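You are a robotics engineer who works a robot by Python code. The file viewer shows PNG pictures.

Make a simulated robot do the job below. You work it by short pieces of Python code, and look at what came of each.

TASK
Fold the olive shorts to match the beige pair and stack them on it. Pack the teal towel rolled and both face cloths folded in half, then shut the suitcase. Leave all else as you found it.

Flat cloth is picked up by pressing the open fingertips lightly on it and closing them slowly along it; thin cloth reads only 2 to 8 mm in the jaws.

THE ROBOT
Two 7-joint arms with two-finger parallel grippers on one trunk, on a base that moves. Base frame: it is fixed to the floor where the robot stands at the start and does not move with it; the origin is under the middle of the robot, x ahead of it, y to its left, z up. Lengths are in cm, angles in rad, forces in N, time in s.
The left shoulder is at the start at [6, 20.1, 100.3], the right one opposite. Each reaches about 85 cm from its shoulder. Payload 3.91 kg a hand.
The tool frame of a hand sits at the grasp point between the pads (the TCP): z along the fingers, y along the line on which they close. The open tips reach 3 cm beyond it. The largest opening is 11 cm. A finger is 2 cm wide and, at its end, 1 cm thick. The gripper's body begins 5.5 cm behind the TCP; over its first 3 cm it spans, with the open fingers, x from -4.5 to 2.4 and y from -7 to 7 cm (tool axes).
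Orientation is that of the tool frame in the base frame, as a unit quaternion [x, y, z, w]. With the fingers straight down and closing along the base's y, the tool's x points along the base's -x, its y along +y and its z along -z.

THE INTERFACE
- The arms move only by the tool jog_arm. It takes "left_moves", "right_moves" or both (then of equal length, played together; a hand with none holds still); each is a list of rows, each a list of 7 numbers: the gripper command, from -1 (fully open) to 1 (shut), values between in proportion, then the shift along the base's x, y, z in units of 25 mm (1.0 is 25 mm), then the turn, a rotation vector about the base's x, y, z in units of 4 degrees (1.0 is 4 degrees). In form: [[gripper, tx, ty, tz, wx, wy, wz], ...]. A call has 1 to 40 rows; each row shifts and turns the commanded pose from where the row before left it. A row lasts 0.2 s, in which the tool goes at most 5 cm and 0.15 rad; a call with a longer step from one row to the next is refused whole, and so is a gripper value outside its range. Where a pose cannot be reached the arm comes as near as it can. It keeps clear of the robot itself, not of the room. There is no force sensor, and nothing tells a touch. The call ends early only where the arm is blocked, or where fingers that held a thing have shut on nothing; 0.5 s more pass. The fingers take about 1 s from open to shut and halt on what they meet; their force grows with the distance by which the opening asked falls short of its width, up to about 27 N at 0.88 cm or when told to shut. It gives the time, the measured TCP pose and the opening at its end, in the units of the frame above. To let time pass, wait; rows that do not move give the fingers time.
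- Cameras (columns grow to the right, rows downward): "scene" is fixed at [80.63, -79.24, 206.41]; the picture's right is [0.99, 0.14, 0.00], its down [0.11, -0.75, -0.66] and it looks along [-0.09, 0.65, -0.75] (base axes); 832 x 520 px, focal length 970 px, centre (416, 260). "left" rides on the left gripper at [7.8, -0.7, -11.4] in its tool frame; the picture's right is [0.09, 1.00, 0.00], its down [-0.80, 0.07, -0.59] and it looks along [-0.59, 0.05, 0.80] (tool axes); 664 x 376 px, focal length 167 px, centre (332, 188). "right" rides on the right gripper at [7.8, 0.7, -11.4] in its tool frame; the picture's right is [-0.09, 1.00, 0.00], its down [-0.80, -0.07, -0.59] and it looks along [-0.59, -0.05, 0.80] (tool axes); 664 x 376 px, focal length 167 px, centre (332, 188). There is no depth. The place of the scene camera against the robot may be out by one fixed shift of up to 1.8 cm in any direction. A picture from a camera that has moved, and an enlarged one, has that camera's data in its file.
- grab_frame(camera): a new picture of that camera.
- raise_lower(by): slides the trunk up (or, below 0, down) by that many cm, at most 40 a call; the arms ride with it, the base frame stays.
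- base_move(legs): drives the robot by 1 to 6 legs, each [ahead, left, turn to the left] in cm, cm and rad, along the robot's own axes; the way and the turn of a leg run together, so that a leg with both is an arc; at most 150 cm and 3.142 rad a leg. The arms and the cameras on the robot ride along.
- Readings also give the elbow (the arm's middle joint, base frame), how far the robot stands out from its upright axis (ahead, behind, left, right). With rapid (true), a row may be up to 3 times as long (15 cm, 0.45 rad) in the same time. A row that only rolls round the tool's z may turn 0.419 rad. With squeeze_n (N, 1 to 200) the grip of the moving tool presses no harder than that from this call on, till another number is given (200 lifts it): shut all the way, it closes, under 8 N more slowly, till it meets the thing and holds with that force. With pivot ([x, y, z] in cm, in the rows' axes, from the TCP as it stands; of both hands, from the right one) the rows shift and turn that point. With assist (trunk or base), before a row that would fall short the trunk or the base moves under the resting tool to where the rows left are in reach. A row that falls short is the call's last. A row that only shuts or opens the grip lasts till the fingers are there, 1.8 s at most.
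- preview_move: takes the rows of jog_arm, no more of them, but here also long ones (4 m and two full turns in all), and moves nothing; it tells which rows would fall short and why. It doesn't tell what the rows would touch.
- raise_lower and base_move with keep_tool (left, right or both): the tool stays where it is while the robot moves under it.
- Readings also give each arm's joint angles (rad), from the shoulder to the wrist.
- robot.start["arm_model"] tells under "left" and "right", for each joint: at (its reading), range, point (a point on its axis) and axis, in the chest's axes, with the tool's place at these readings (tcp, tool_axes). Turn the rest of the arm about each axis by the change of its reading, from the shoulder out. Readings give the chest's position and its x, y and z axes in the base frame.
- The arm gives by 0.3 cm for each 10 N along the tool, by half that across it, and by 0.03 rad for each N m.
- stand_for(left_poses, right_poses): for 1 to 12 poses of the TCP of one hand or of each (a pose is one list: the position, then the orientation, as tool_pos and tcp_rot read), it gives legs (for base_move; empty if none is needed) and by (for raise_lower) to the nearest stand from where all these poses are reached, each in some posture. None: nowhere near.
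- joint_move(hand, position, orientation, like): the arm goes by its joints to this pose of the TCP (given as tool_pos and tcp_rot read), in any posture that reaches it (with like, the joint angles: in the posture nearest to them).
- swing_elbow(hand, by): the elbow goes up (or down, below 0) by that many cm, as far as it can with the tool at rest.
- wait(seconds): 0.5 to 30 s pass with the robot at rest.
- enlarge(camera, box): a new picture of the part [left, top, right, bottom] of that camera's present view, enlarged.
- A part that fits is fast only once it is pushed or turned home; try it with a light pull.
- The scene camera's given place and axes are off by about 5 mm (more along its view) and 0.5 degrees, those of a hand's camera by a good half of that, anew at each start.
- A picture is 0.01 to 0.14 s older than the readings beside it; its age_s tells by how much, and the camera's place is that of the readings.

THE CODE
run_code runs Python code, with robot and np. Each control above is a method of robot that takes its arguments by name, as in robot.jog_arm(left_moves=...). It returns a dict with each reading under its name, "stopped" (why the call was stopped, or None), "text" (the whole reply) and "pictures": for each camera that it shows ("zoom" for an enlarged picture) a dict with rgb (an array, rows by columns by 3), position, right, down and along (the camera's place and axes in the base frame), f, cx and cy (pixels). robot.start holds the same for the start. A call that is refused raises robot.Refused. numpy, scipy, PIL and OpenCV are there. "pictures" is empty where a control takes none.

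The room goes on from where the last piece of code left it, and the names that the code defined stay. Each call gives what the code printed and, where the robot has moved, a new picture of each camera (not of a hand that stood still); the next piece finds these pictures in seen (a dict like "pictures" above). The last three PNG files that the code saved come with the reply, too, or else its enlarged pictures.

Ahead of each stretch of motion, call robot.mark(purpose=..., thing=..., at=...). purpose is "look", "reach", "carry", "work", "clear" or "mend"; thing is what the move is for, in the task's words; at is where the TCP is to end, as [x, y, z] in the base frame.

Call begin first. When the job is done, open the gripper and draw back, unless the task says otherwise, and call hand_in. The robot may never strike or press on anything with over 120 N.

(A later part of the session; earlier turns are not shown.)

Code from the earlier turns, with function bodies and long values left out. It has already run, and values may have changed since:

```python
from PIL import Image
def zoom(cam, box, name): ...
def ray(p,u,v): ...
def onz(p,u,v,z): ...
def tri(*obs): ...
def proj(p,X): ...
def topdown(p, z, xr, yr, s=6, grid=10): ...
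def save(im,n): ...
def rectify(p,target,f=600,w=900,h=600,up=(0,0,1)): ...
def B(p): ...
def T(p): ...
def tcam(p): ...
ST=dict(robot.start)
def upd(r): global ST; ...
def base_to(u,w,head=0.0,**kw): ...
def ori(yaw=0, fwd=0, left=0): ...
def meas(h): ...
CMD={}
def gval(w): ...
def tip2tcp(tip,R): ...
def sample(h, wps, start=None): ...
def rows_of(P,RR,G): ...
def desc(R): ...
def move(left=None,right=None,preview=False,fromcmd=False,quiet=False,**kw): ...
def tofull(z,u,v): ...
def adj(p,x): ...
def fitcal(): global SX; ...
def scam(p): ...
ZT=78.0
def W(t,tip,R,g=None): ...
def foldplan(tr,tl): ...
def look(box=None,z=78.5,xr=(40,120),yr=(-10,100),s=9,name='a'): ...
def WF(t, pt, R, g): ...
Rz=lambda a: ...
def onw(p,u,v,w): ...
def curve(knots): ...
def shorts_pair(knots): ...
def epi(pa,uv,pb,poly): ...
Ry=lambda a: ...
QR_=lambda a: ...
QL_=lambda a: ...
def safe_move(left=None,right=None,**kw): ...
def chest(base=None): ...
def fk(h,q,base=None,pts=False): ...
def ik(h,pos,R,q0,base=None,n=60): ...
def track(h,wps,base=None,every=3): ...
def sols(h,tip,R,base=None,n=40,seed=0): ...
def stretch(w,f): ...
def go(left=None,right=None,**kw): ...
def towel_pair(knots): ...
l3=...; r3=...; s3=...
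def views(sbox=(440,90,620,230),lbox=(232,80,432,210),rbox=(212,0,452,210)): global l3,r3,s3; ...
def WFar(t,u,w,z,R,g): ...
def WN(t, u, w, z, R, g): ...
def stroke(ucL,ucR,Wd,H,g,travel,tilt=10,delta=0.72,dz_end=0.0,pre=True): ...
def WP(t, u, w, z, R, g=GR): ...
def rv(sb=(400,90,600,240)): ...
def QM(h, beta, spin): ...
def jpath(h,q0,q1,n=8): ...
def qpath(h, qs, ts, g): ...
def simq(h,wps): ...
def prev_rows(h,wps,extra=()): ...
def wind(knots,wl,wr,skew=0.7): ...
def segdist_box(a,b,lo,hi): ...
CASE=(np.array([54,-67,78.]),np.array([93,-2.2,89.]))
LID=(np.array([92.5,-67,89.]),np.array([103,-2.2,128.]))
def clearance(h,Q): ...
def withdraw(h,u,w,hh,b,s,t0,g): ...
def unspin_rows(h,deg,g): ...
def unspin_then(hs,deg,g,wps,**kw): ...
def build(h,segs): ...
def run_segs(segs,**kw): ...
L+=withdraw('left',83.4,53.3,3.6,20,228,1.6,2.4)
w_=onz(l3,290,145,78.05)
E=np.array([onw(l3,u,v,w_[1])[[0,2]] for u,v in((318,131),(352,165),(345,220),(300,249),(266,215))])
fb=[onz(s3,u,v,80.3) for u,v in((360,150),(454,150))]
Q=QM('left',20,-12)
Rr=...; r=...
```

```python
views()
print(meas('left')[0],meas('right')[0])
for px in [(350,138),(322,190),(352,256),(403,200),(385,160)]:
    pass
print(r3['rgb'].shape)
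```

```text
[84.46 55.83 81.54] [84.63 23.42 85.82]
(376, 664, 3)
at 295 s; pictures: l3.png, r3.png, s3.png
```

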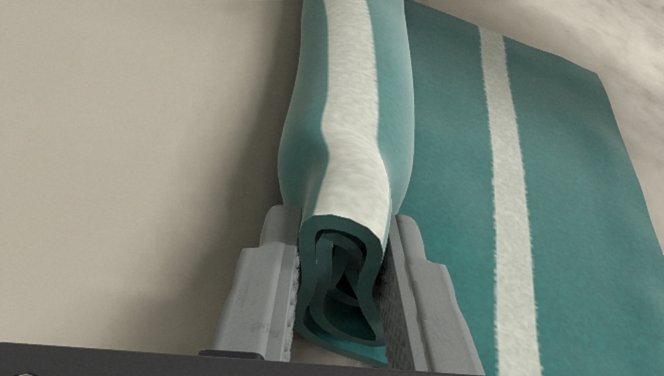

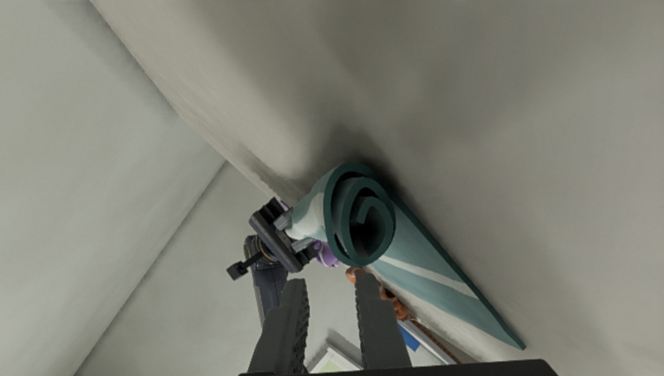

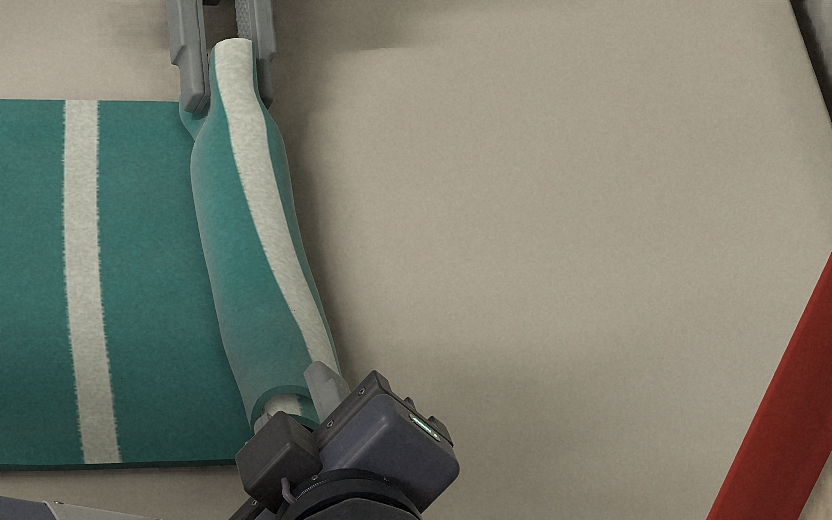

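```python
print('tail corner',onz(r3,523,348,ZT+0.2))
print('table contact',onz(r3,380,178,ZT+0.1), onz(r3,360,163,ZT+0.1),onz(r3,400,205,ZT+0.1))
for w in (28.5,):
    for px in [(350,162),(325,200),(332,245),(352,266),(385,250),(395,215),(378,176),(362,215)]:
        print(px,onw(r3,*px,w).round(2))
print('scene tail edge',onz(s3,5,468,ZT+0.2),onz(s3,230,463,ZT+0.2),onz(s3,5,100,ZT+0.4),onz(s3,178,102,ZT+0.4))
```

```text
tail corner [67.79 29.1  78.2 ]
table contact [86.01 28.63 78.1 ] [87.26 29.46 78.1 ] [83.94 29.06 78.1 ]
(350, 162) [87.84 28.5  78.77]
(325, 200) [87.65 28.5  81.1 ]
(332, 245) [85.77 28.5  82.62]
(352, 266) [84.   28.5  82.74]
(385, 250) [83.03 28.5  80.69]
(395, 215) [83.97 28.5  78.87]
(378, 176) [86.2  28.5  78.15]
(362, 215) [85.51 28.5  80.23]
scene tail edge [70.85 29.27 78.2 ] [81.97 28.94 78.2 ] [72.77 56.8  78.4 ] [82.14 56.08 78.4 ]
at 295 s; pictures: none, as the robot has not moved
```

```python
Q=QM('right',20,-12);uc=85.5
robot.mark(purpose='reach',thing='teal towel',at=B(tip2tcp([uc,31.6,80.55],Q)).tolist())
r=run_segs({'right':[('unspin',240,7.6),[W(0.8,[uc,28.4,82.6],Q,7.6),W(1.6,[uc,31.6,80.55],Q,7.6),W(3.0,[uc,31.6,80.55],Q,3.0),W(3.2,[uc,31.6,80.55],Q,0),W(3.8,[uc,31.6,80.55],Q,0)]]},squeeze_n=8)
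views(rbox=(232,80,432,210))
K=[(0,85.0,2.55,20,-12),(1.8,84,6.3,14,22),(3.5,82,9.6,8,87),(5.3,81,10.4,8,157),(8.0,81,9.0,10,232)]
L,Rr=wind(K,53.0,31.6,0.55)
print(clearance('right',simq('right',Rr)[0]),clearance('left',simq('left',L)[0]))
```

```text
right at [85.54 28.8  81.53] err [ 0.04  0.02 -0.05] rot err [0.2 0.  0.4] width 1.78 q [0.4  1.44 0.15 0.8  0.68 1.33 1.1 ]
[ 9.43 13.17 13.53  4.54 10.62 24.12] [77.3  71.98 77.72  4.54 10.63 24.57]
at 311 s; pictures: scene, right, l3.png, r3.png, s3.png
```

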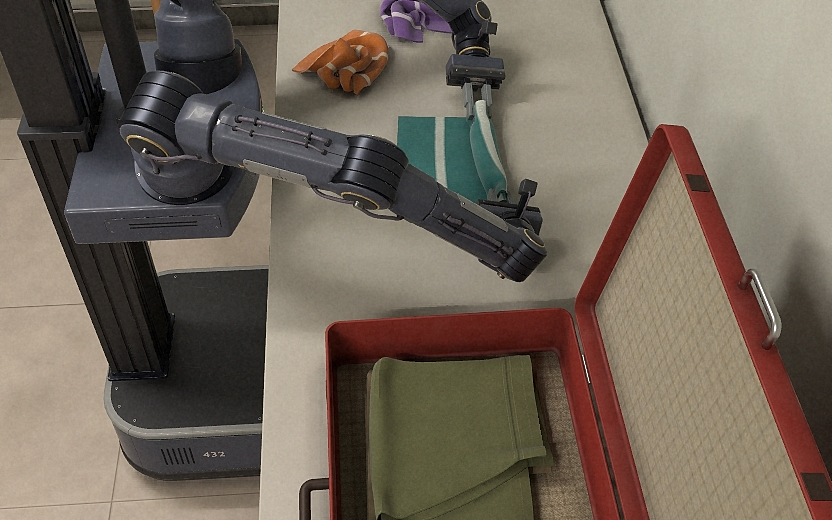

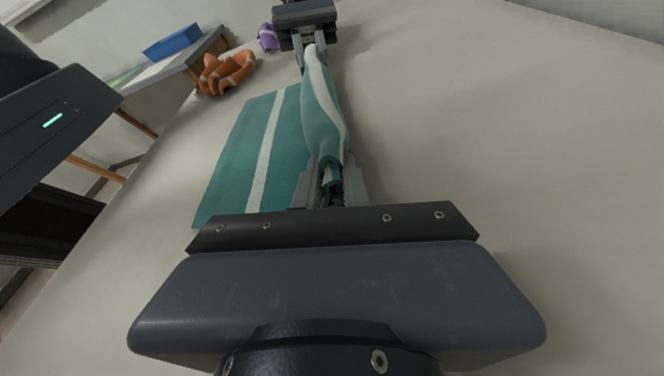

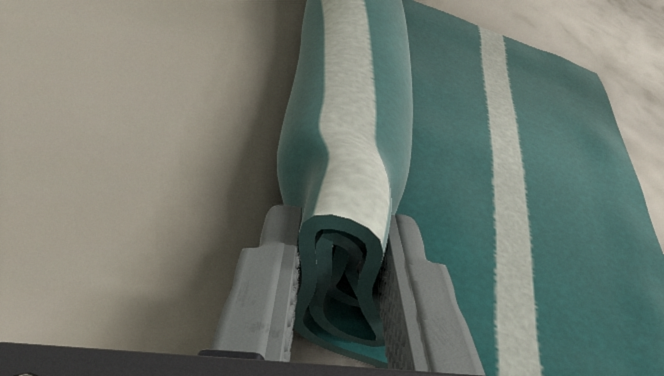

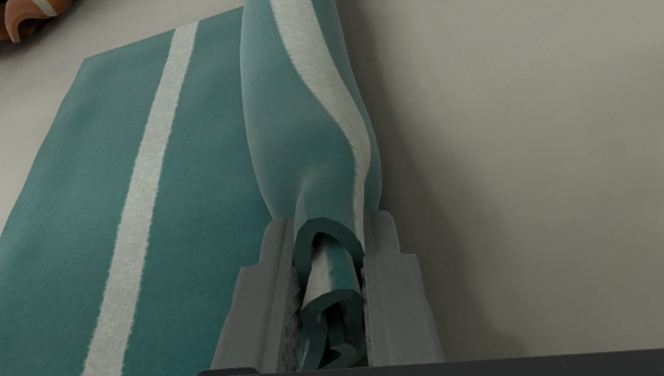

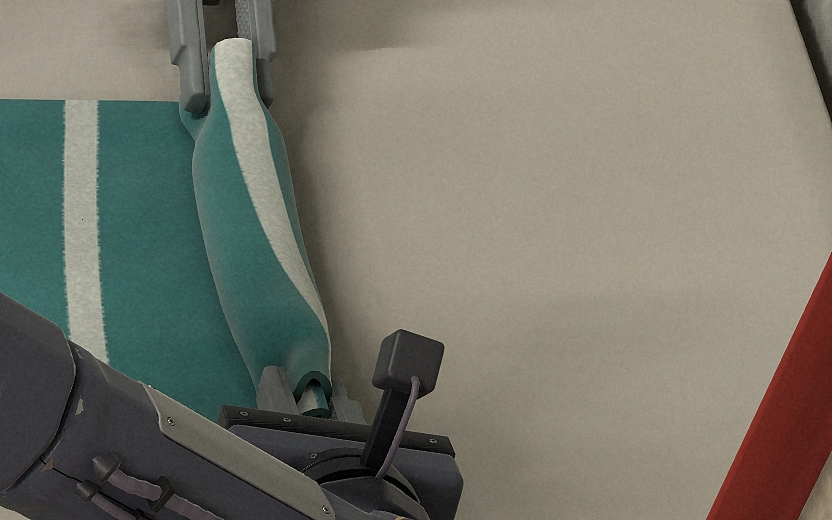

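```python
K=[(0,85.0,2.55,20,-12),(1.8,84,6.3,14,22),(3.5,82.3,9.6,8,87),(5.3,81.3,10.6,8,157),(8.0,81,9.0,10,232)]
L,Rr=wind(K,53.0,31.6,0.55)
for h,w in(('left',L),('right',Rr)):
    rows=np.array(rows_of(*sample(h,w,CMD[h])));print(h,len(rows),np.linalg.norm(rows[:,4:],axis=1).max()*np.radians(4))
    Qs,_=simq(h,w);print(clearance(h,Qs),np.round(Qs[-1],2))
robot.mark(purpose='work',thing='teal towel',at=B(L[-1][1]).tolist())
r=safe_move(L,Rr,fromcmd=True)
views(sbox=(410,60,610,240),lbox=(182,40,482,230),rbox=(182,40,482,230))
```

```text
left 40 0.14874830744893838
[77.3  71.98 77.72  4.71 10.63 24.64] [ 0.84  1.51  1.01  1.16 -0.09  1.15 -2.82]
right 40 0.14874830744893838
[ 9.45 13.25 13.53  4.71 10.62 24.2 ] [ 0.82  1.53  1.03  1.09 -0.11  1.2  -2.8 ]
left at [80.48 55.9  87.46] err [ 0.03 -0.06 -0.06] rot err [-0.1  0.1 -0. ] width 1.63 q [ 0.84  1.52  1.01  1.16 -0.09  1.15 -2.81]
right at [81.58 28.66 87.48] err [ 0.03  0.02 -0.04] rot err [ 0.4 -0.2 -0. ] width 1.5 q [ 0.82  1.53  1.03  1.09 -0.11  1.2  -2.81]
at 319 s; pictures: scene, right, left, l3.png, r3.png, s3.png
```

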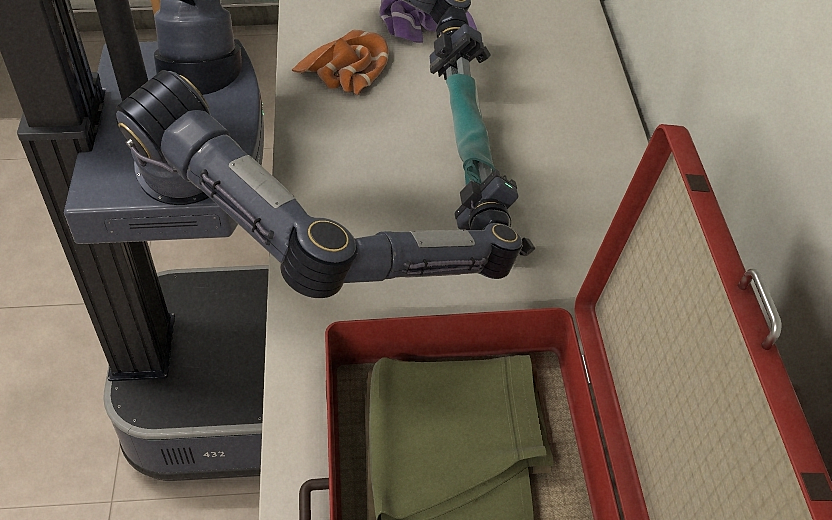

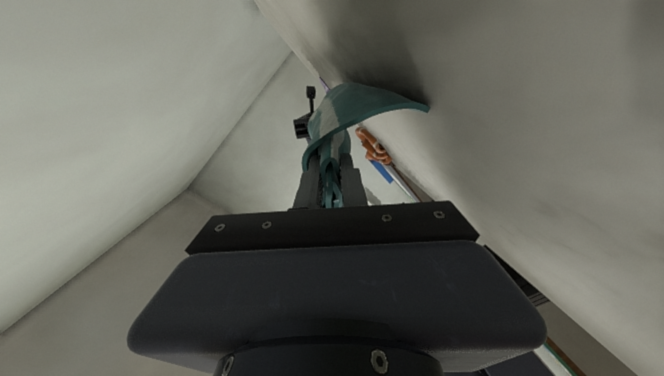

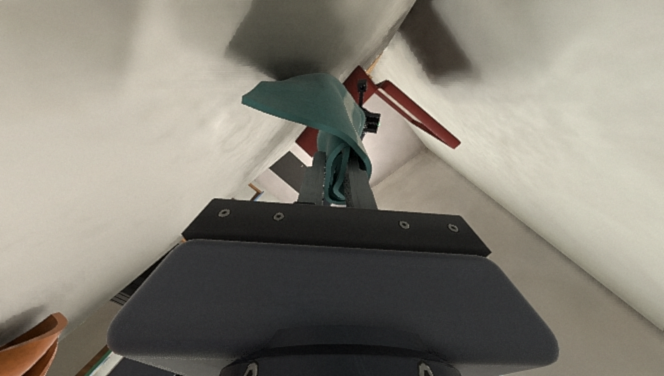

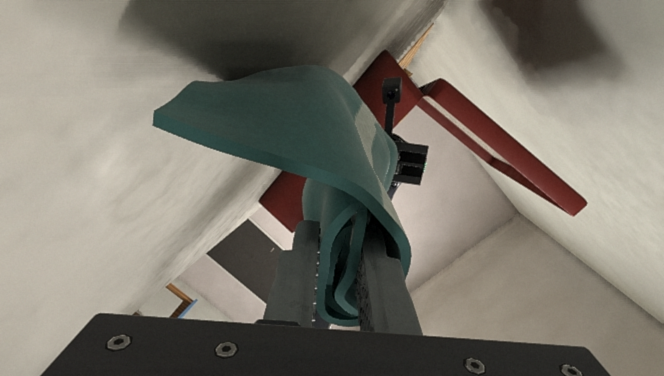

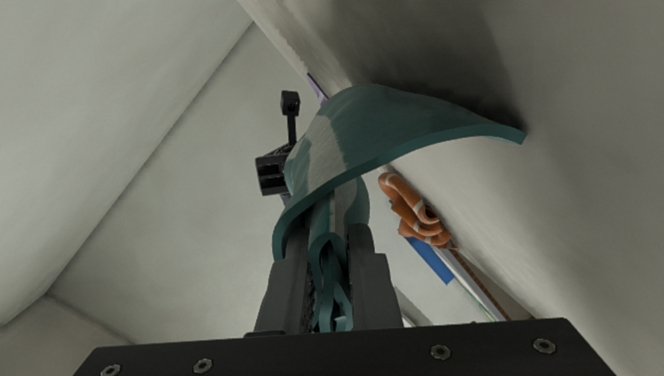

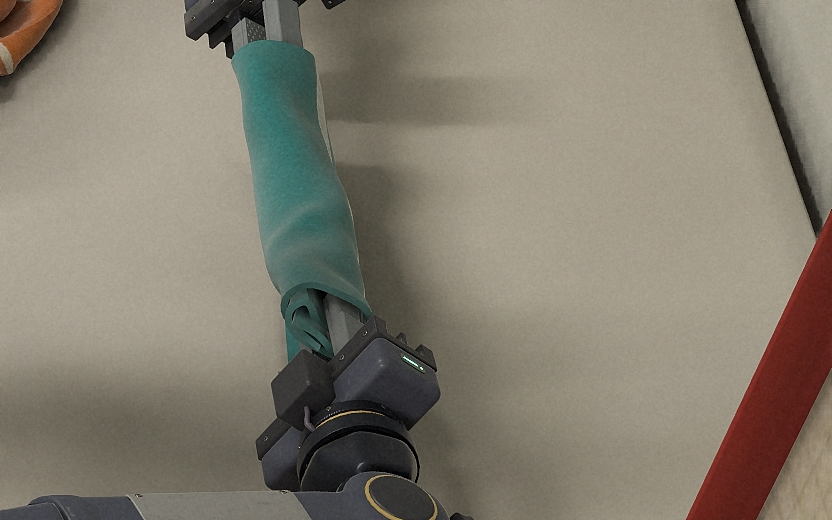

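```python
print('right corner',onz(r3,526,138,ZT+0.2),onw(r3,526,138,29))
print('left corner',onz(l3,154,118,ZT+0.2),onw(l3,154,118,56))
for px in [(280,258),(283,225),(320,190),(400,150),(470,128)]: print(px,onw(r3,*px,29.3).round(1))
for px in [(406,270),(395,225),(350,188),(260,155)]: print(px,onw(l3,*px,56).round(1))
```

```text
right corner [80.11 29.69 78.2 ] [80.49 29.   78.51]
left corner [80.01 54.84 78.2 ] [80.55 56.   78.71]
(280, 258) [83.7 29.3 88.3]
(283, 225) [84.5 29.3 87.2]
(320, 190) [84.5 29.3 85.3]
(400, 150) [83.4 29.3 82.2]
(470, 128) [82.2 29.3 79.8]
(406, 270) [83.1 56.  89. ]
(395, 225) [84.  56.  87.3]
(350, 188) [83.7 56.  85.2]
(260, 155) [82.3 56.  82.2]
at 319 s; pictures: none, as the robot has not moved
```

```python
K=[(0,81,9.0,10,232),(1.0,82.6,6.6,15,231),(2.2,84.6,3.6,20,228)]
L,Rr=wind(K,53.0,31.6,0.55)
Rw=withdraw('right',85.15,31.6,3.6,20,228,2.2,2.4)
for h,w in(('left',L),('right',Rr+Rw)):
    Qs,_=simq(h,w);print(clearance(h,Qs),np.round(Qs[-1],2))
robot.mark(purpose='work',thing='teal towel',at=B(L[-1][1]).tolist())
r=safe_move(L,Rr,fromcmd=True)
if r and not r['stopped']:
    Rw=withdraw('right',85.15,31.6,3.6,20,228,0,2.4)
    robot.mark(purpose='clear',thing='teal towel',at=B(Rw[-1][1]).tolist())
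    r=safe_move(None,Rw,fromcmd=True)
views(sbox=(410,60,610,240),lbox=(182,40,482,230),rbox=(212,0,452,210))
```

```text
[77.29 71.98 77.74  3.62 11.63 24.57] [ 0.7   1.55  0.91  0.94 -0.16  1.17 -2.74]
[ 7.63 13.32 10.02  3.62 11.64 24.15] [ 0.72  1.5   0.95  0.83 -0.16  1.33 -2.72]
left at [84.1  55.77 82.53] err [ 0.05 -0.05 -0.1 ] rot err [-0.  -0.2 -0. ] width 1.63 q [ 0.7   1.55  0.92  0.95 -0.16  1.16 -2.74]
right at [85.13 28.84 82.65] err [-0.02  0.06  0.02] rot err [ 0.3  0.1 -0. ] width 1.5 q [ 0.68  1.57  0.94  0.87 -0.17  1.22 -2.74]
right at [85.14 23.84 85.74] err [-0.01 -0.06 -0.06] rot err [ 0.3  0.1 -0. ] width 2.42 q [ 0.72  1.49  0.94  0.84 -0.15  1.33 -2.72]
at 325 s; pictures: scene, right, left, l3.png, r3.png, s3.png
```

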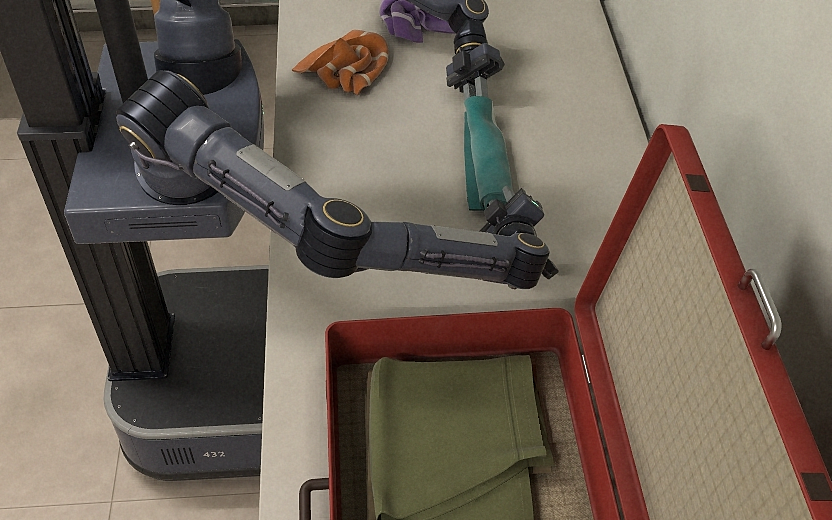

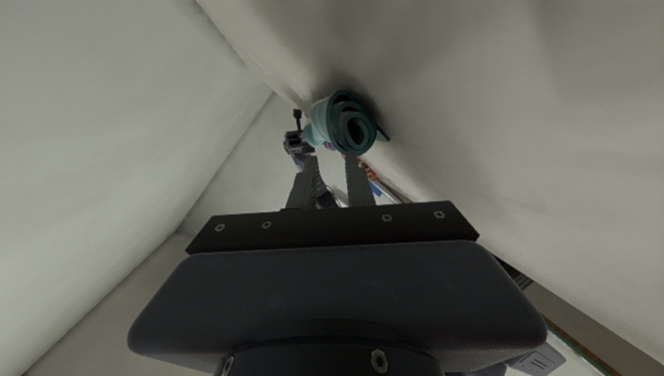

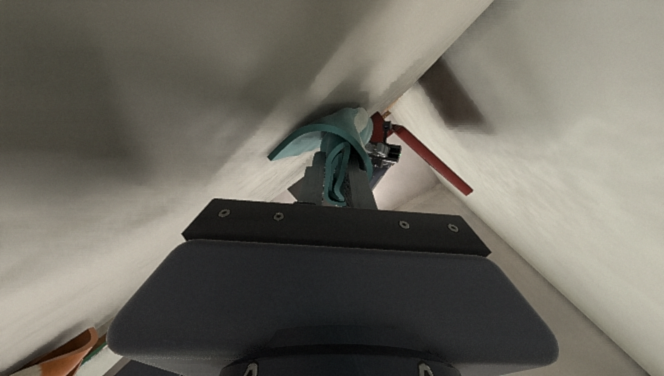

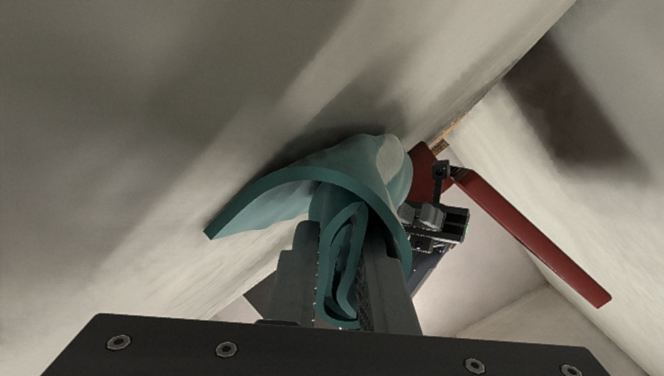

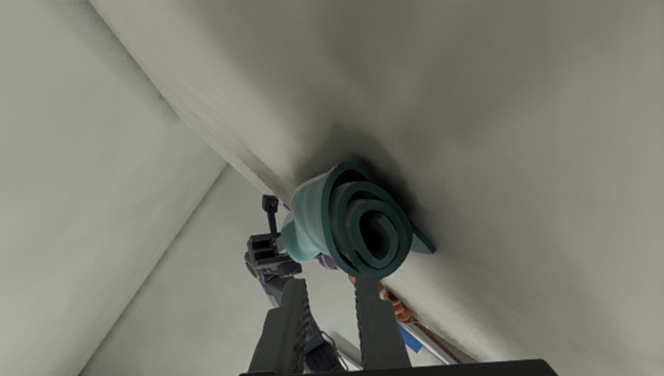

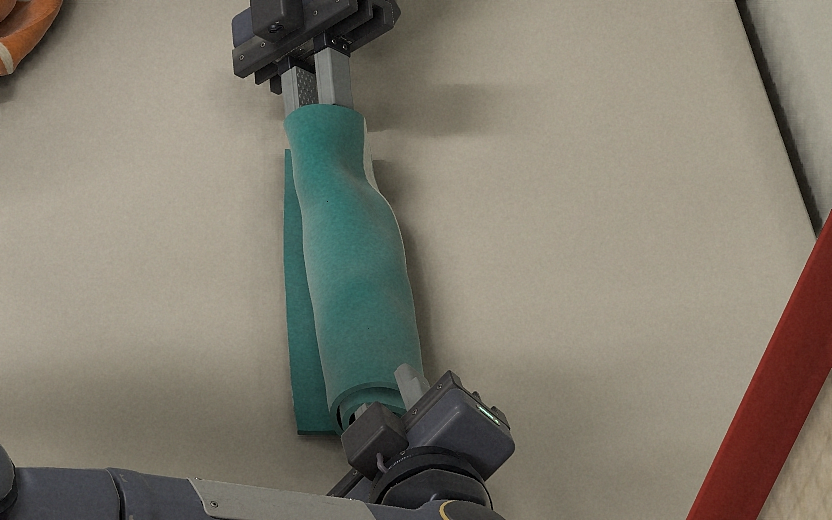

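```python
for px in [(312,290),(410,290),(303,230),(402,230),(328,400),(423,370)]: print(px,onz(s3,*px,80.6).round(1))
print('tail',onz(s3,296,432,78.4).round(1),onz(s3,285,150,78.4).round(1))
print('right tail corner',onz(r3,435,252,78.2).round(1))
for px in [(350,160),(323,205),(335,255),(372,278),(410,235),(378,185),(376,238)]: print(px,onw(r3,*px,29).round(1))
print(CASE,LID)
print({k:v for k,v in ST.items() if k not in('text','pictures')})
```

```text
(312, 290) [82.  41.  80.6]
(410, 290) [88.5 40.6 80.6]
(303, 230) [82.1 46.9 80.6]
(402, 230) [88.7 46.5 80.6]
(328, 400) [82.  30.7 80.6]
(423, 370) [88.3 33.1 80.6]
tail [80.  30.2 78.4] [82.1 57.8 78.4]
right tail corner [80.3 29.9 78.2]
(350, 160) [88.4 29.  78.6]
(323, 205) [88.1 29.  81.2]
(335, 255) [85.8 29.  82.8]
(372, 278) [83.  29.  82.4]
(410, 235) [82.9 29.  78.9]
(378, 185) [86.4 29.  78.3]
(376, 238) [84.5 29.  80.5]
(array([ 54., -67.,  78.]), array([93. , -2.2, 89. ])) (array([ 92.5, -67. ,  89. ]), array([103. ,  -2.2, 128. ]))
{'stopped': None, 'time_s': 325.2, 'left_tool_pos': [70.26, 72.45, 82.54], 'left_tcp_rot': [0.729, 0.373, -0.146, 0.555], 'left_gripper_width': 1.63, 'left_joint angles': [0.698, 1.548, 0.915, 0.948, -0.157, 1.162, -2.745], 'left_elbow': [37.6, 93.7, 102.7], 'right_tool_pos': [78.09, 41.45, 85.74], 'right_tcp_rot': [0.79, -0.21, -0.263, -0.512], 'right_gripper_width': 2.42, 'right_joint angles': [0.724, 1.494, 0.944, 0.841, -0.154, 1.328, -2.724], 'right_elbow': [54.6, 12.7, 104.2], 'trunk travel left (down, up)': [-53.7, 5.3], 'robot x, y, heading': [15.3, 47.27, 0.213], 'stands out': [68.0, 29.0, 48.0, 49.0], 'chest position': [15.45, 47.09, 109.4], 'chest axes': [[0.977, 0.213, -0.0028], [-0.213, 0.977, 0.0001], [0.0027, 0.0005, 1.0]], 'arm_model': {'left': {'at': [-0.51173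, 0.34976, 0.02461, 0.99536, -0.33423, 1.96105, 0.43354], 'range': [[-2.25147, 2.25147], [-1.46608, 2.05949], [-2.56563, 2.56563], [0.03491, 2.6529], [-2.86234, 2.86234], [-2.00713, 2.00713], [-3.00197, 3.00197]], 'point': [[5.88, 14.64, -15.09], [5.85, 20.16, 0.03], [8.87, 21.84, 9.56], [15.91, 25.73, 31.81], [24.28, 21.86, 35.62], [42.08, 13.62, 43.71], [42.09, 13.62, 36.71]], 'axis': [[-0.0014, 0.3431, 0.9393], [0.4901, 0.819, -0.2985], [-0.2974, -0.1648, -0.9404], [0.5101, 0.8052, -0.3024], [-0.839, 0.3883, -0.3813], [0.4197, 0.9077, 0.0009], [-0.0012, -0.0005, 1.0]], 'slides': [False, False, False, False, False, False, False], 'tcp': [42.11, 13.63, 23.21], 'tool_axes': [[-1.0, -0.0005, -0.0012], [-0.0005, 1.0, 0.0005], [0.0012, 0.0005, -1.0]]}, 'right': {'at': [-0.29636, 0.13596, 0.09634, 1.13132, -0.36984, 1.98706, 0.26005], 'range': [[-2.25147, 2.25147], [-1.46608, 2.05949], [-2.56563, 2.56563], [0.03491, 2.6529], [-2.86234, 2.86234], [-2.00713, 2.00713], [-3.00197, 3.00197]], 'point': [[5.88, -14.6, -15.08], [5.85, -20.12, 0.04], [7.15, -23.18, 9.61], [10.19, -30.34, 31.96], [19.0, -27.98, 36.02], [37.73, -22.97, 44.64], [37.74, -22.98, 37.64]], 'axis': [[0.0014, 0.3427, -0.9395], [-0.2925, 0.8985, 0.3273], [0.1282, -0.3023, 0.9446], [-0.3823, 0.8637, 0.3284], [0.8827, 0.2362, 0.4063], [-0.2576, 0.9662, -0.002], [0.0026, -0.0014, -1.0]], 'slides': [False, False, False, False, False, False, False], 'tcp': [37.78, -22.99, 24.14], 'tool_axes': [[-1.0, -0.0006, -0.0026], [-0.0006, 1.0, -0.0014], [0.0026, -0.0014, -1.0]]}}, "left joints allow a turn about the tool's z of": [0.349, -6.283], "right joints allow a turn about the tool's z of": [6.109, -0.349], 'right hand out of reach, approached as far as the arm can': 'row 10 (row 10: joint 6 at its end (1 is at the shoulder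); short by 0.7 cm and 0.105 rad)'}
at 325 s; pictures: none, as the robot has not moved
```

```python
Qg=ori(90,-12,0)
print(np.degrees((Qg*QM('right',90,180).inv()).magnitude()))
wp=[W(1.2,[85.2,30,90],QM('right',45,208),6),W(2.6,[86.3,41,88.5],ori(90,-10,8),8.6),W(3.2,[86.2,42.6,84.5],Qg,8.6),W(4.2,[85.2,42.6,79.6],Qg,8.6)]
track('right',wp,every=2)
Qs,_=simq('right',wp);print(clearance('right',Qs))
move(None,wp,preview=True,fromcmd=True);
```

```text
12.0
right 2 [ 0.71  1.42  0.92  0.93 -0.16  1.25 -2.61] 0.0 [ 56.   0. 107.]
right 4 [ 0.65  1.26  0.84  1.07 -0.19  1.13 -2.36] 0.0 [ 57.   1. 113.]
right 6 [ 0.52  1.14  0.72  1.12 -0.24  1.08 -2.08] 0.0 [ 58.   3. 117.]
right 8 [ 0.33  1.09  0.57  1.13 -0.3   1.05 -1.78] 0.0 [ 59.   8. 121.]
right 10 [ 0.09  1.13  0.41  1.01 -0.37  1.14 -1.45] 0.0 [ 61.  15. 122.]
right 12 [-0.11  1.25  0.3   0.78 -0.41  1.33 -1.22] 0.0 [ 63.  22. 121.]
right 14 [-0.21  1.37  0.24  0.59 -0.44  1.48 -1.14] 0.0 [ 63.  27. 118.]
right 16 [-0.25  1.5   0.21  0.45 -0.47  1.53 -1.14] 0.0 [ 64.  30. 115.]
right 18 [-0.24  1.52  0.2   0.47 -0.48  1.48 -1.13] 0.0 [ 64.  29. 114.]
right 20 [-0.22  1.54  0.2   0.52 -0.48  1.43 -1.12] 0.0 [ 64.  29. 113.]
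right 21 [-0.22  1.54  0.2   0.52 -0.48  1.42 -1.12] 0.0 [ 64.  29. 113.]
[ 8.38 16.05 10.24  7.31 15.52 26.79]
rows 21 max step 2.27 0.143
every row is in reach
at 325 s; pictures: scene
```

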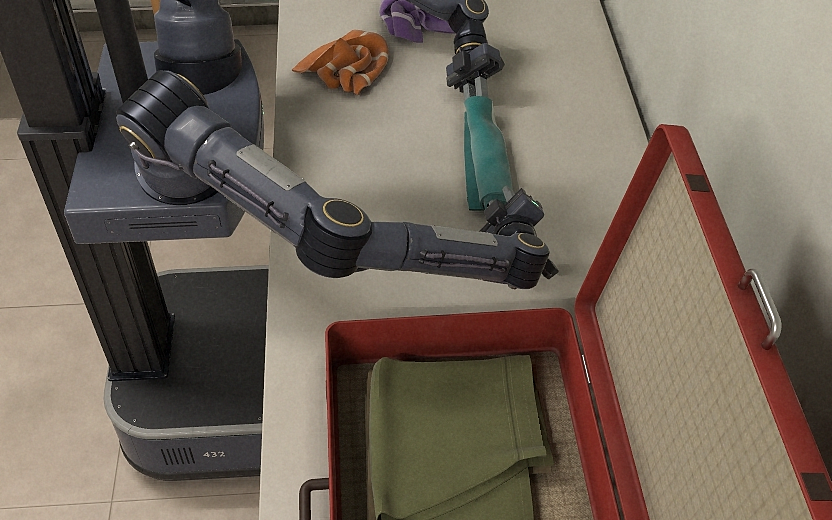

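```python
tip=[85.2,42.6,79.5]
wp=[W(1.2,[85.2,30,90],QM('right',45,208),6),W(2.6,[86.3,41,88.5],ori(90,-10,8),8.6),W(3.2,[86.2,42.6,84.5],Qg,8.6),W(4.2,tip,Qg,8.6),W(5.6,tip,Qg,3.0),W(5.8,tip,Qg,0),W(6.4,tip,Qg,0)]
robot.mark(purpose='reach',thing='teal towel',at=B(wp[-1][1]).tolist())
r=safe_move(None,wp,fromcmd=True,squeeze_n=8)
views(sbox=(410,60,610,240),lbox=(182,40,482,230),rbox=(182,40,482,230))
```

```text
right at [85.88 42.71 82.51] err [0.06 0.11 0.08] rot err [ 0.2 -0.1  0.1] width 2.62 q [-0.22  1.53  0.19  0.54 -0.47  1.41 -1.12]
at 336 s; pictures: scene, right, l3.png, r3.png, s3.png
```

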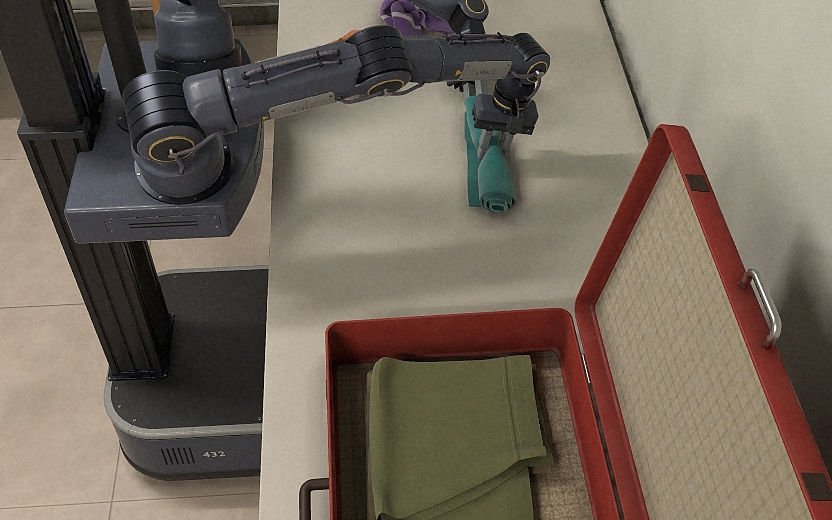

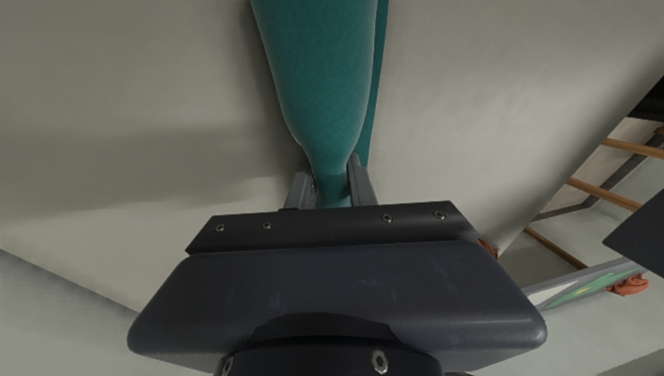

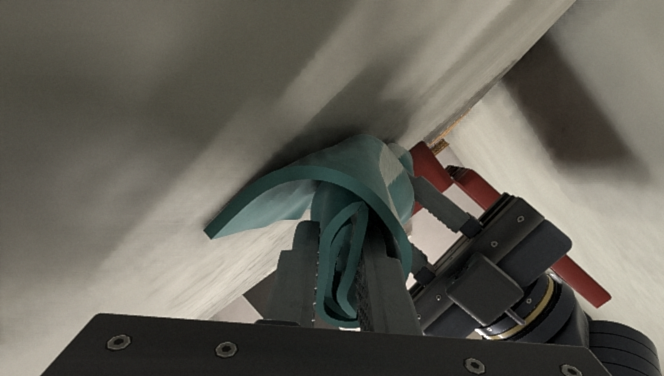

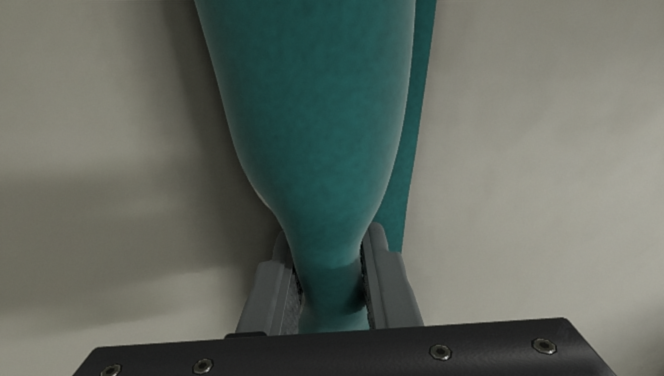

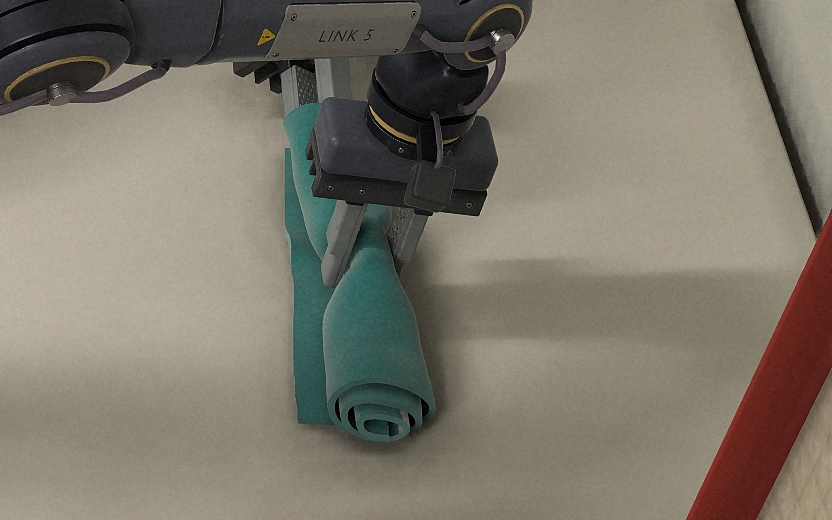

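```python
Lw=withdraw('left',84.05,53.0,3.6,20,228,0,2.4)
robot.mark(purpose='clear',thing='teal towel',at=B(Lw[-1][1]).tolist())
r=safe_move(Lw,None,fromcmd=True)
views(sbox=(410,60,610,240),lbox=(212,0,452,210),rbox=(182,40,482,230))
L=[W(1.3,[82,64,91],QM('left',45,208),4.5),W(2.8,[74,72,98],ori(-75,0,-8),4.5),W(5.0,[63,78,100],ori(0),4.5)]
Rr=[W(1.3,[83.5,42,88],ori(90,-6,0)),W(2.8,[78,28,98],ori(60,0,0)),W(5.0,[73,-5,102],ori(0,0,-10))]
for h,w in(('left',L),('right',Rr)):
    track(h,w,every=5);Qs,_=simq(h,w);print(clearance(h,Qs))
move(L,Rr,preview=True,fromcmd=True);
```

```text
left at [84.03 60.79 85.69] err [-0.02  0.09 -0.11] rot err [-0.1  0.1 -0. ] width 2.4 q [ 0.75  1.47  0.93  0.93 -0.14  1.27 -2.73]
left 5 [ 0.73  1.16  0.8   1.14 -0.18  1.17 -2.35] 0.0 [ 54.  87. 115.]
left 10 [ 0.63  0.75  0.59  1.41 -0.26  1.06 -1.78] 0.0 [ 50.  84. 128.]
left 15 [ 0.43  0.47  0.33  1.6  -0.42  1.09 -1.11] 0.0 [ 45.  79. 135.]
left 20 [ 0.39  0.26  0.17  1.81 -0.4   1.02 -0.43] 0.0 [ 39.  77. 139.]
left 25 [ 0.37  0.17  0.1   1.89 -0.42  1.02 -0.06] 0.0 [ 37.  76. 140.]
[82.49 72.08 79.66  7.12 15.31 27.21]
right 5 [-0.24  1.31  0.19  0.81 -0.48  1.32 -1.04] 0.0 [ 63.  27. 120.]
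right 10 [-0.22  0.98  0.15  1.17 -0.46  1.21 -0.84] 0.0 [ 58.  22. 129.]
right 15 [-0.12  0.64  0.04  1.48 -0.43  1.11 -0.59] 0.0 [ 51.  16. 136.]
right 20 [ 0.06  0.46 -0.17  1.5  -0.43  1.1  -0.38] 0.0 [ 46.  12. 138.]
right 25 [ 0.2   0.47 -0.27  1.35 -0.39  1.13 -0.3 ] 0.0 [ 46.  10. 137.]
[36.15 36.6  19.54 16.02 24.95 35.53]
rows 25 max step 4.04 0.159
every row is in reach
at 339 s; pictures: scene, left, l3.png, r3.png, s3.png
```

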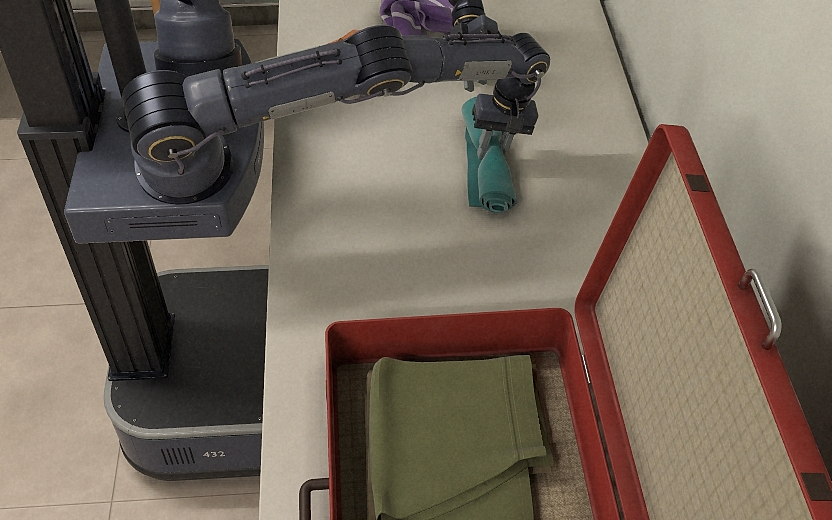

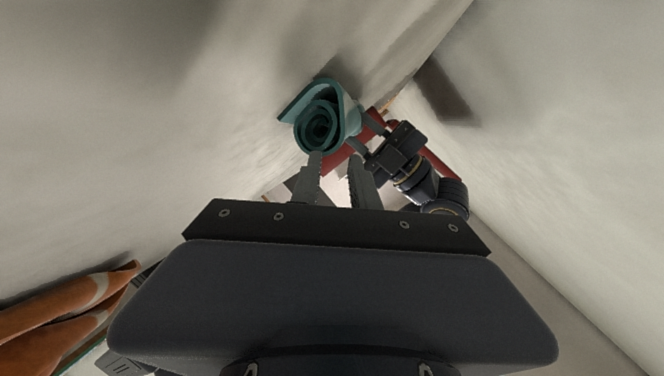

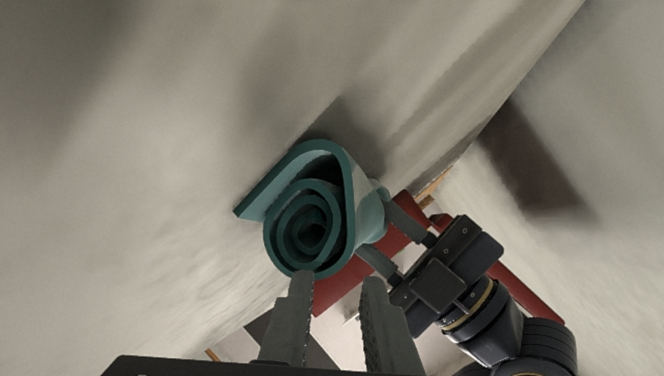

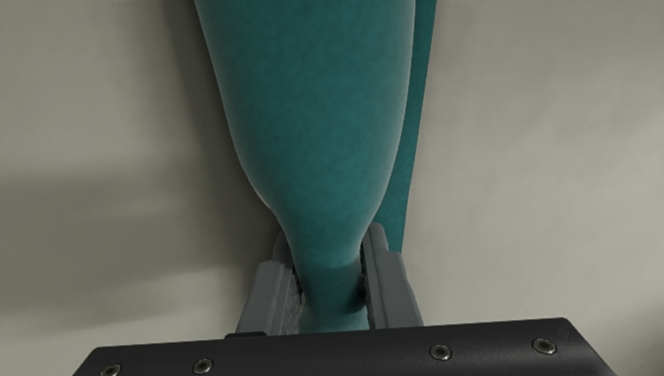

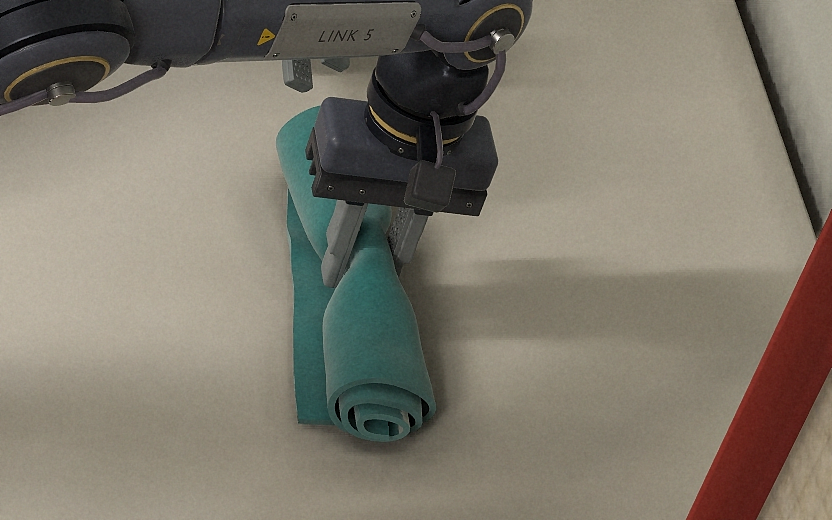

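```python
robot.mark(purpose='carry',thing='teal towel',at=B(Rr[-1][1]).tolist())
r=go(L,Rr,fromcmd=True)
views(sbox=(330,130,630,380),lbox=(132,0,532,226),rbox=(132,0,532,226))
lA=l3; lAfull=tcam(robot.grab_frame(camera='left')['pictures']['left'])
```

```text
time x 1.11
left at [ 63.01  78.01 102.96] err [ 0.01  0.01 -0.04] rot err [ 0.1 -0.1  0.1] width 4.4 q [ 0.36  0.17  0.08  1.89 -0.42  1.01 -0.07]
right at [ 73.03  -4.43 104.93] err [ 0.03  0.05 -0.02] rot err [-0.4 -0.   0.1] width 2.14 q [ 0.2   0.46 -0.26  1.36 -0.4   1.13 -0.29]
at 346 s; pictures: scene, right, left, l3.png, r3.png, s3.png
```

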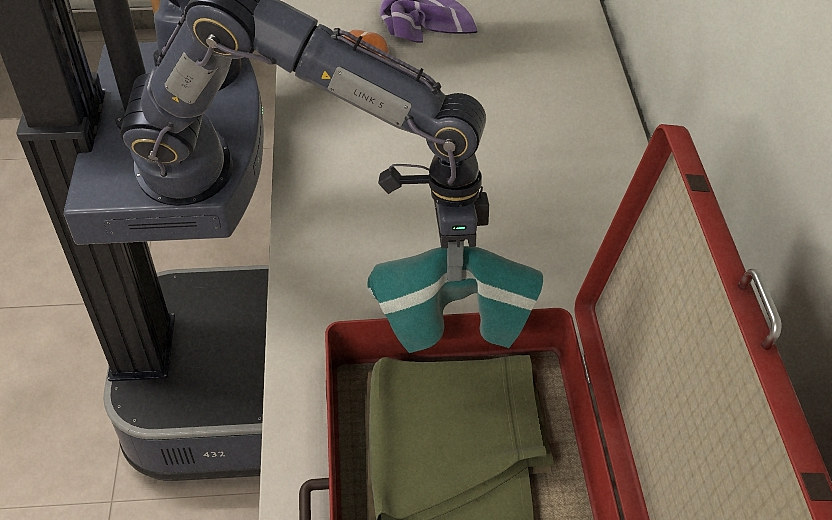

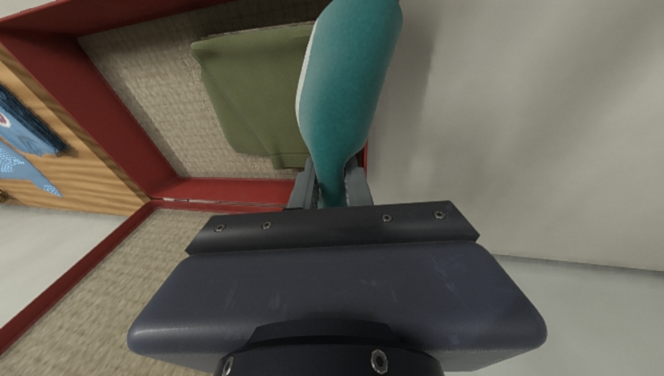

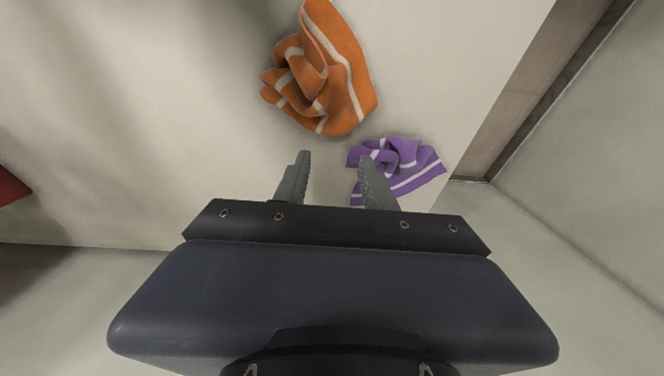

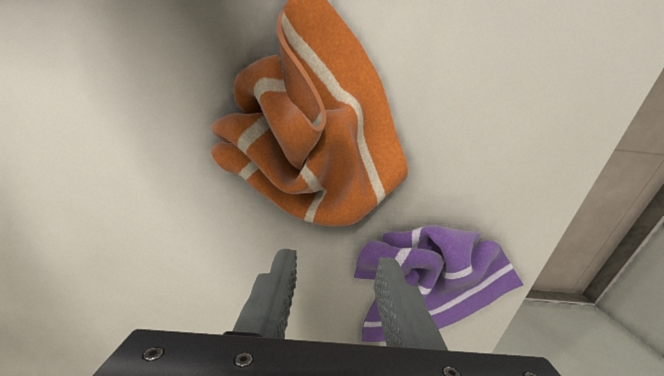

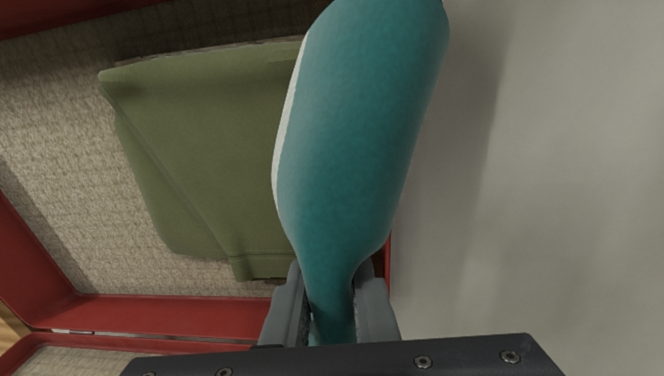

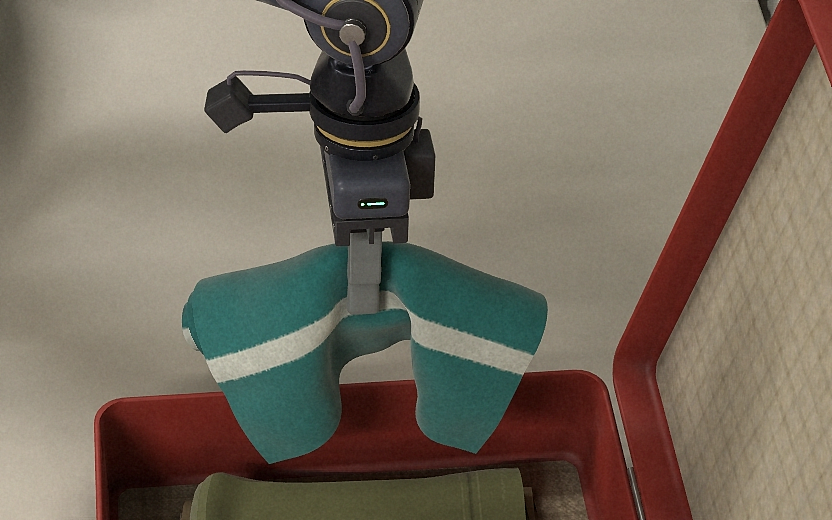

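```python
print('tail',onw(s3,270,463,-8).round(1),onw(s3,476,453,-8).round(1),'ends',onw(s3,190,320,-5).round(1),onw(s3,545,320,-5).round(1))
oA=tcam(zoom('left',[232,0,412,145],'oA'));pA=tcam(zoom('left',[325,115,465,215],'pA'))
rW=tcam(zoom('right',[0,0,330,230],'rW'))
sA=scam(zoom('scene',[360,0,500,70],'sA_'))
Image.fromarray(oA['rgb']).save('oA.png');Image.fromarray(pA['rgb']).save('pA.png');Image.fromarray(rW['rgb']).save('rW.png')
```

```text
tail [66.7 -8.  87.4] [81.7 -8.  87.4] ends [ 61.4  -5.  100.3] [86.1 -5.  98.5]
at 346 s; pictures: oA.png, pA.png, rW.png
```

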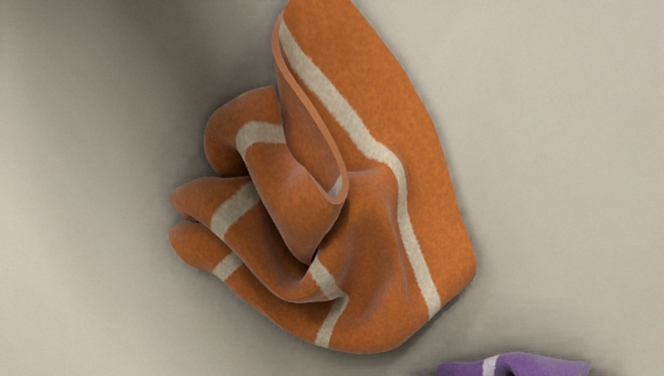

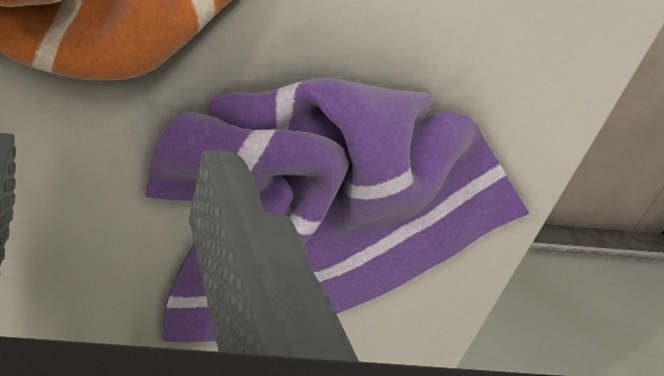

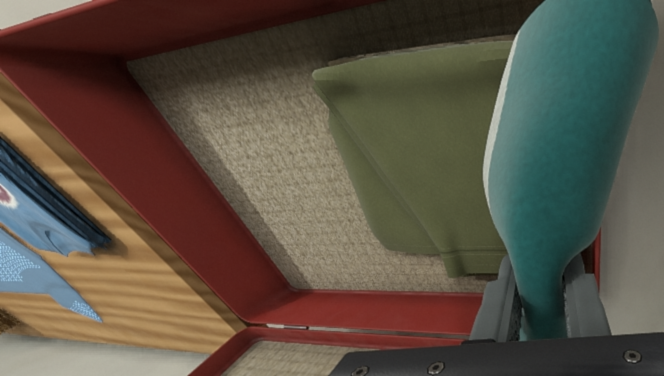

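```python
print('floor',onz(rW,125,60,78.5).round(1),onz(rW,292,288,78.5).round(1),onz(rW,300,12,78.5).round(1))
print('rim',onz(rW,0,68,88.7).round(1),onz(rW,245,325,88.7).round(1),onz(rW,120,195,88.7).round(1))
print('shorts',onz(rW,313,72,81).round(1),onz(rW,385,250,80).round(1))
print('purple',onz(pA,528,213,78.2).round(1),onz(pA,163,341,78.2).round(1),onz(pA,146,196,78.2).round(1),onz(pA,432,92,80).round(1))
for tilt in (25,35):
    Q=ori(0,0,-tilt)
    for bw in (5,0,-5):
        print(tilt,bw,[(round(s[0]),s[1].round(2).tolist()) for s in sols('right',[73.5,-61,80.8],Q,base=(24,bw,109.4),n=6)[:1]] if 0 else '')
```

```text
floor [ 55.8 -63.9  78.5] [ 91.3 -64.4  78.5] [ 54.8 -34.6  78.5]
rim [ 57.2 -64.7  88.7] [ 92.9 -64.9  88.7] [ 70.  -65.   88.7]
shorts [ 60. -34.  81.] [ 82.  -36.3  80. ]
purple [ 74.1 108.1  78.2] [87.7 85.6 78.2] [75.1 82.5 78.2] [66.1 97.3 80. ]
25 5 
25 0 
25 -5 
35 5 
35 0 
35 -5 
at 346 s; pictures: none, as the robot has not moved
```

```python
robot.mark(purpose='carry',thing='teal towel',at=B([72,-46.5,105]).tolist())
r=base_to(24,1.0)
for h in('left','right'): CMD[h]=meas(h);print(CMD[h][0])
rW2=tcam(zoom('right',[0,0,664,376],'rW2'));s3=scam(zoom('scene',[300,270,700,520],'s3'));l3=tcam(zoom('left',[0,0,400,226],'l3'))
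```

```text
base [23.76  0.55] -0.003 stopped None
[ 62.12  35.85 102.96]
[ 72.02 -46.61 104.93]
at 351 s; pictures: scene, right, left, rW2.png, s3.png, l3.png
```

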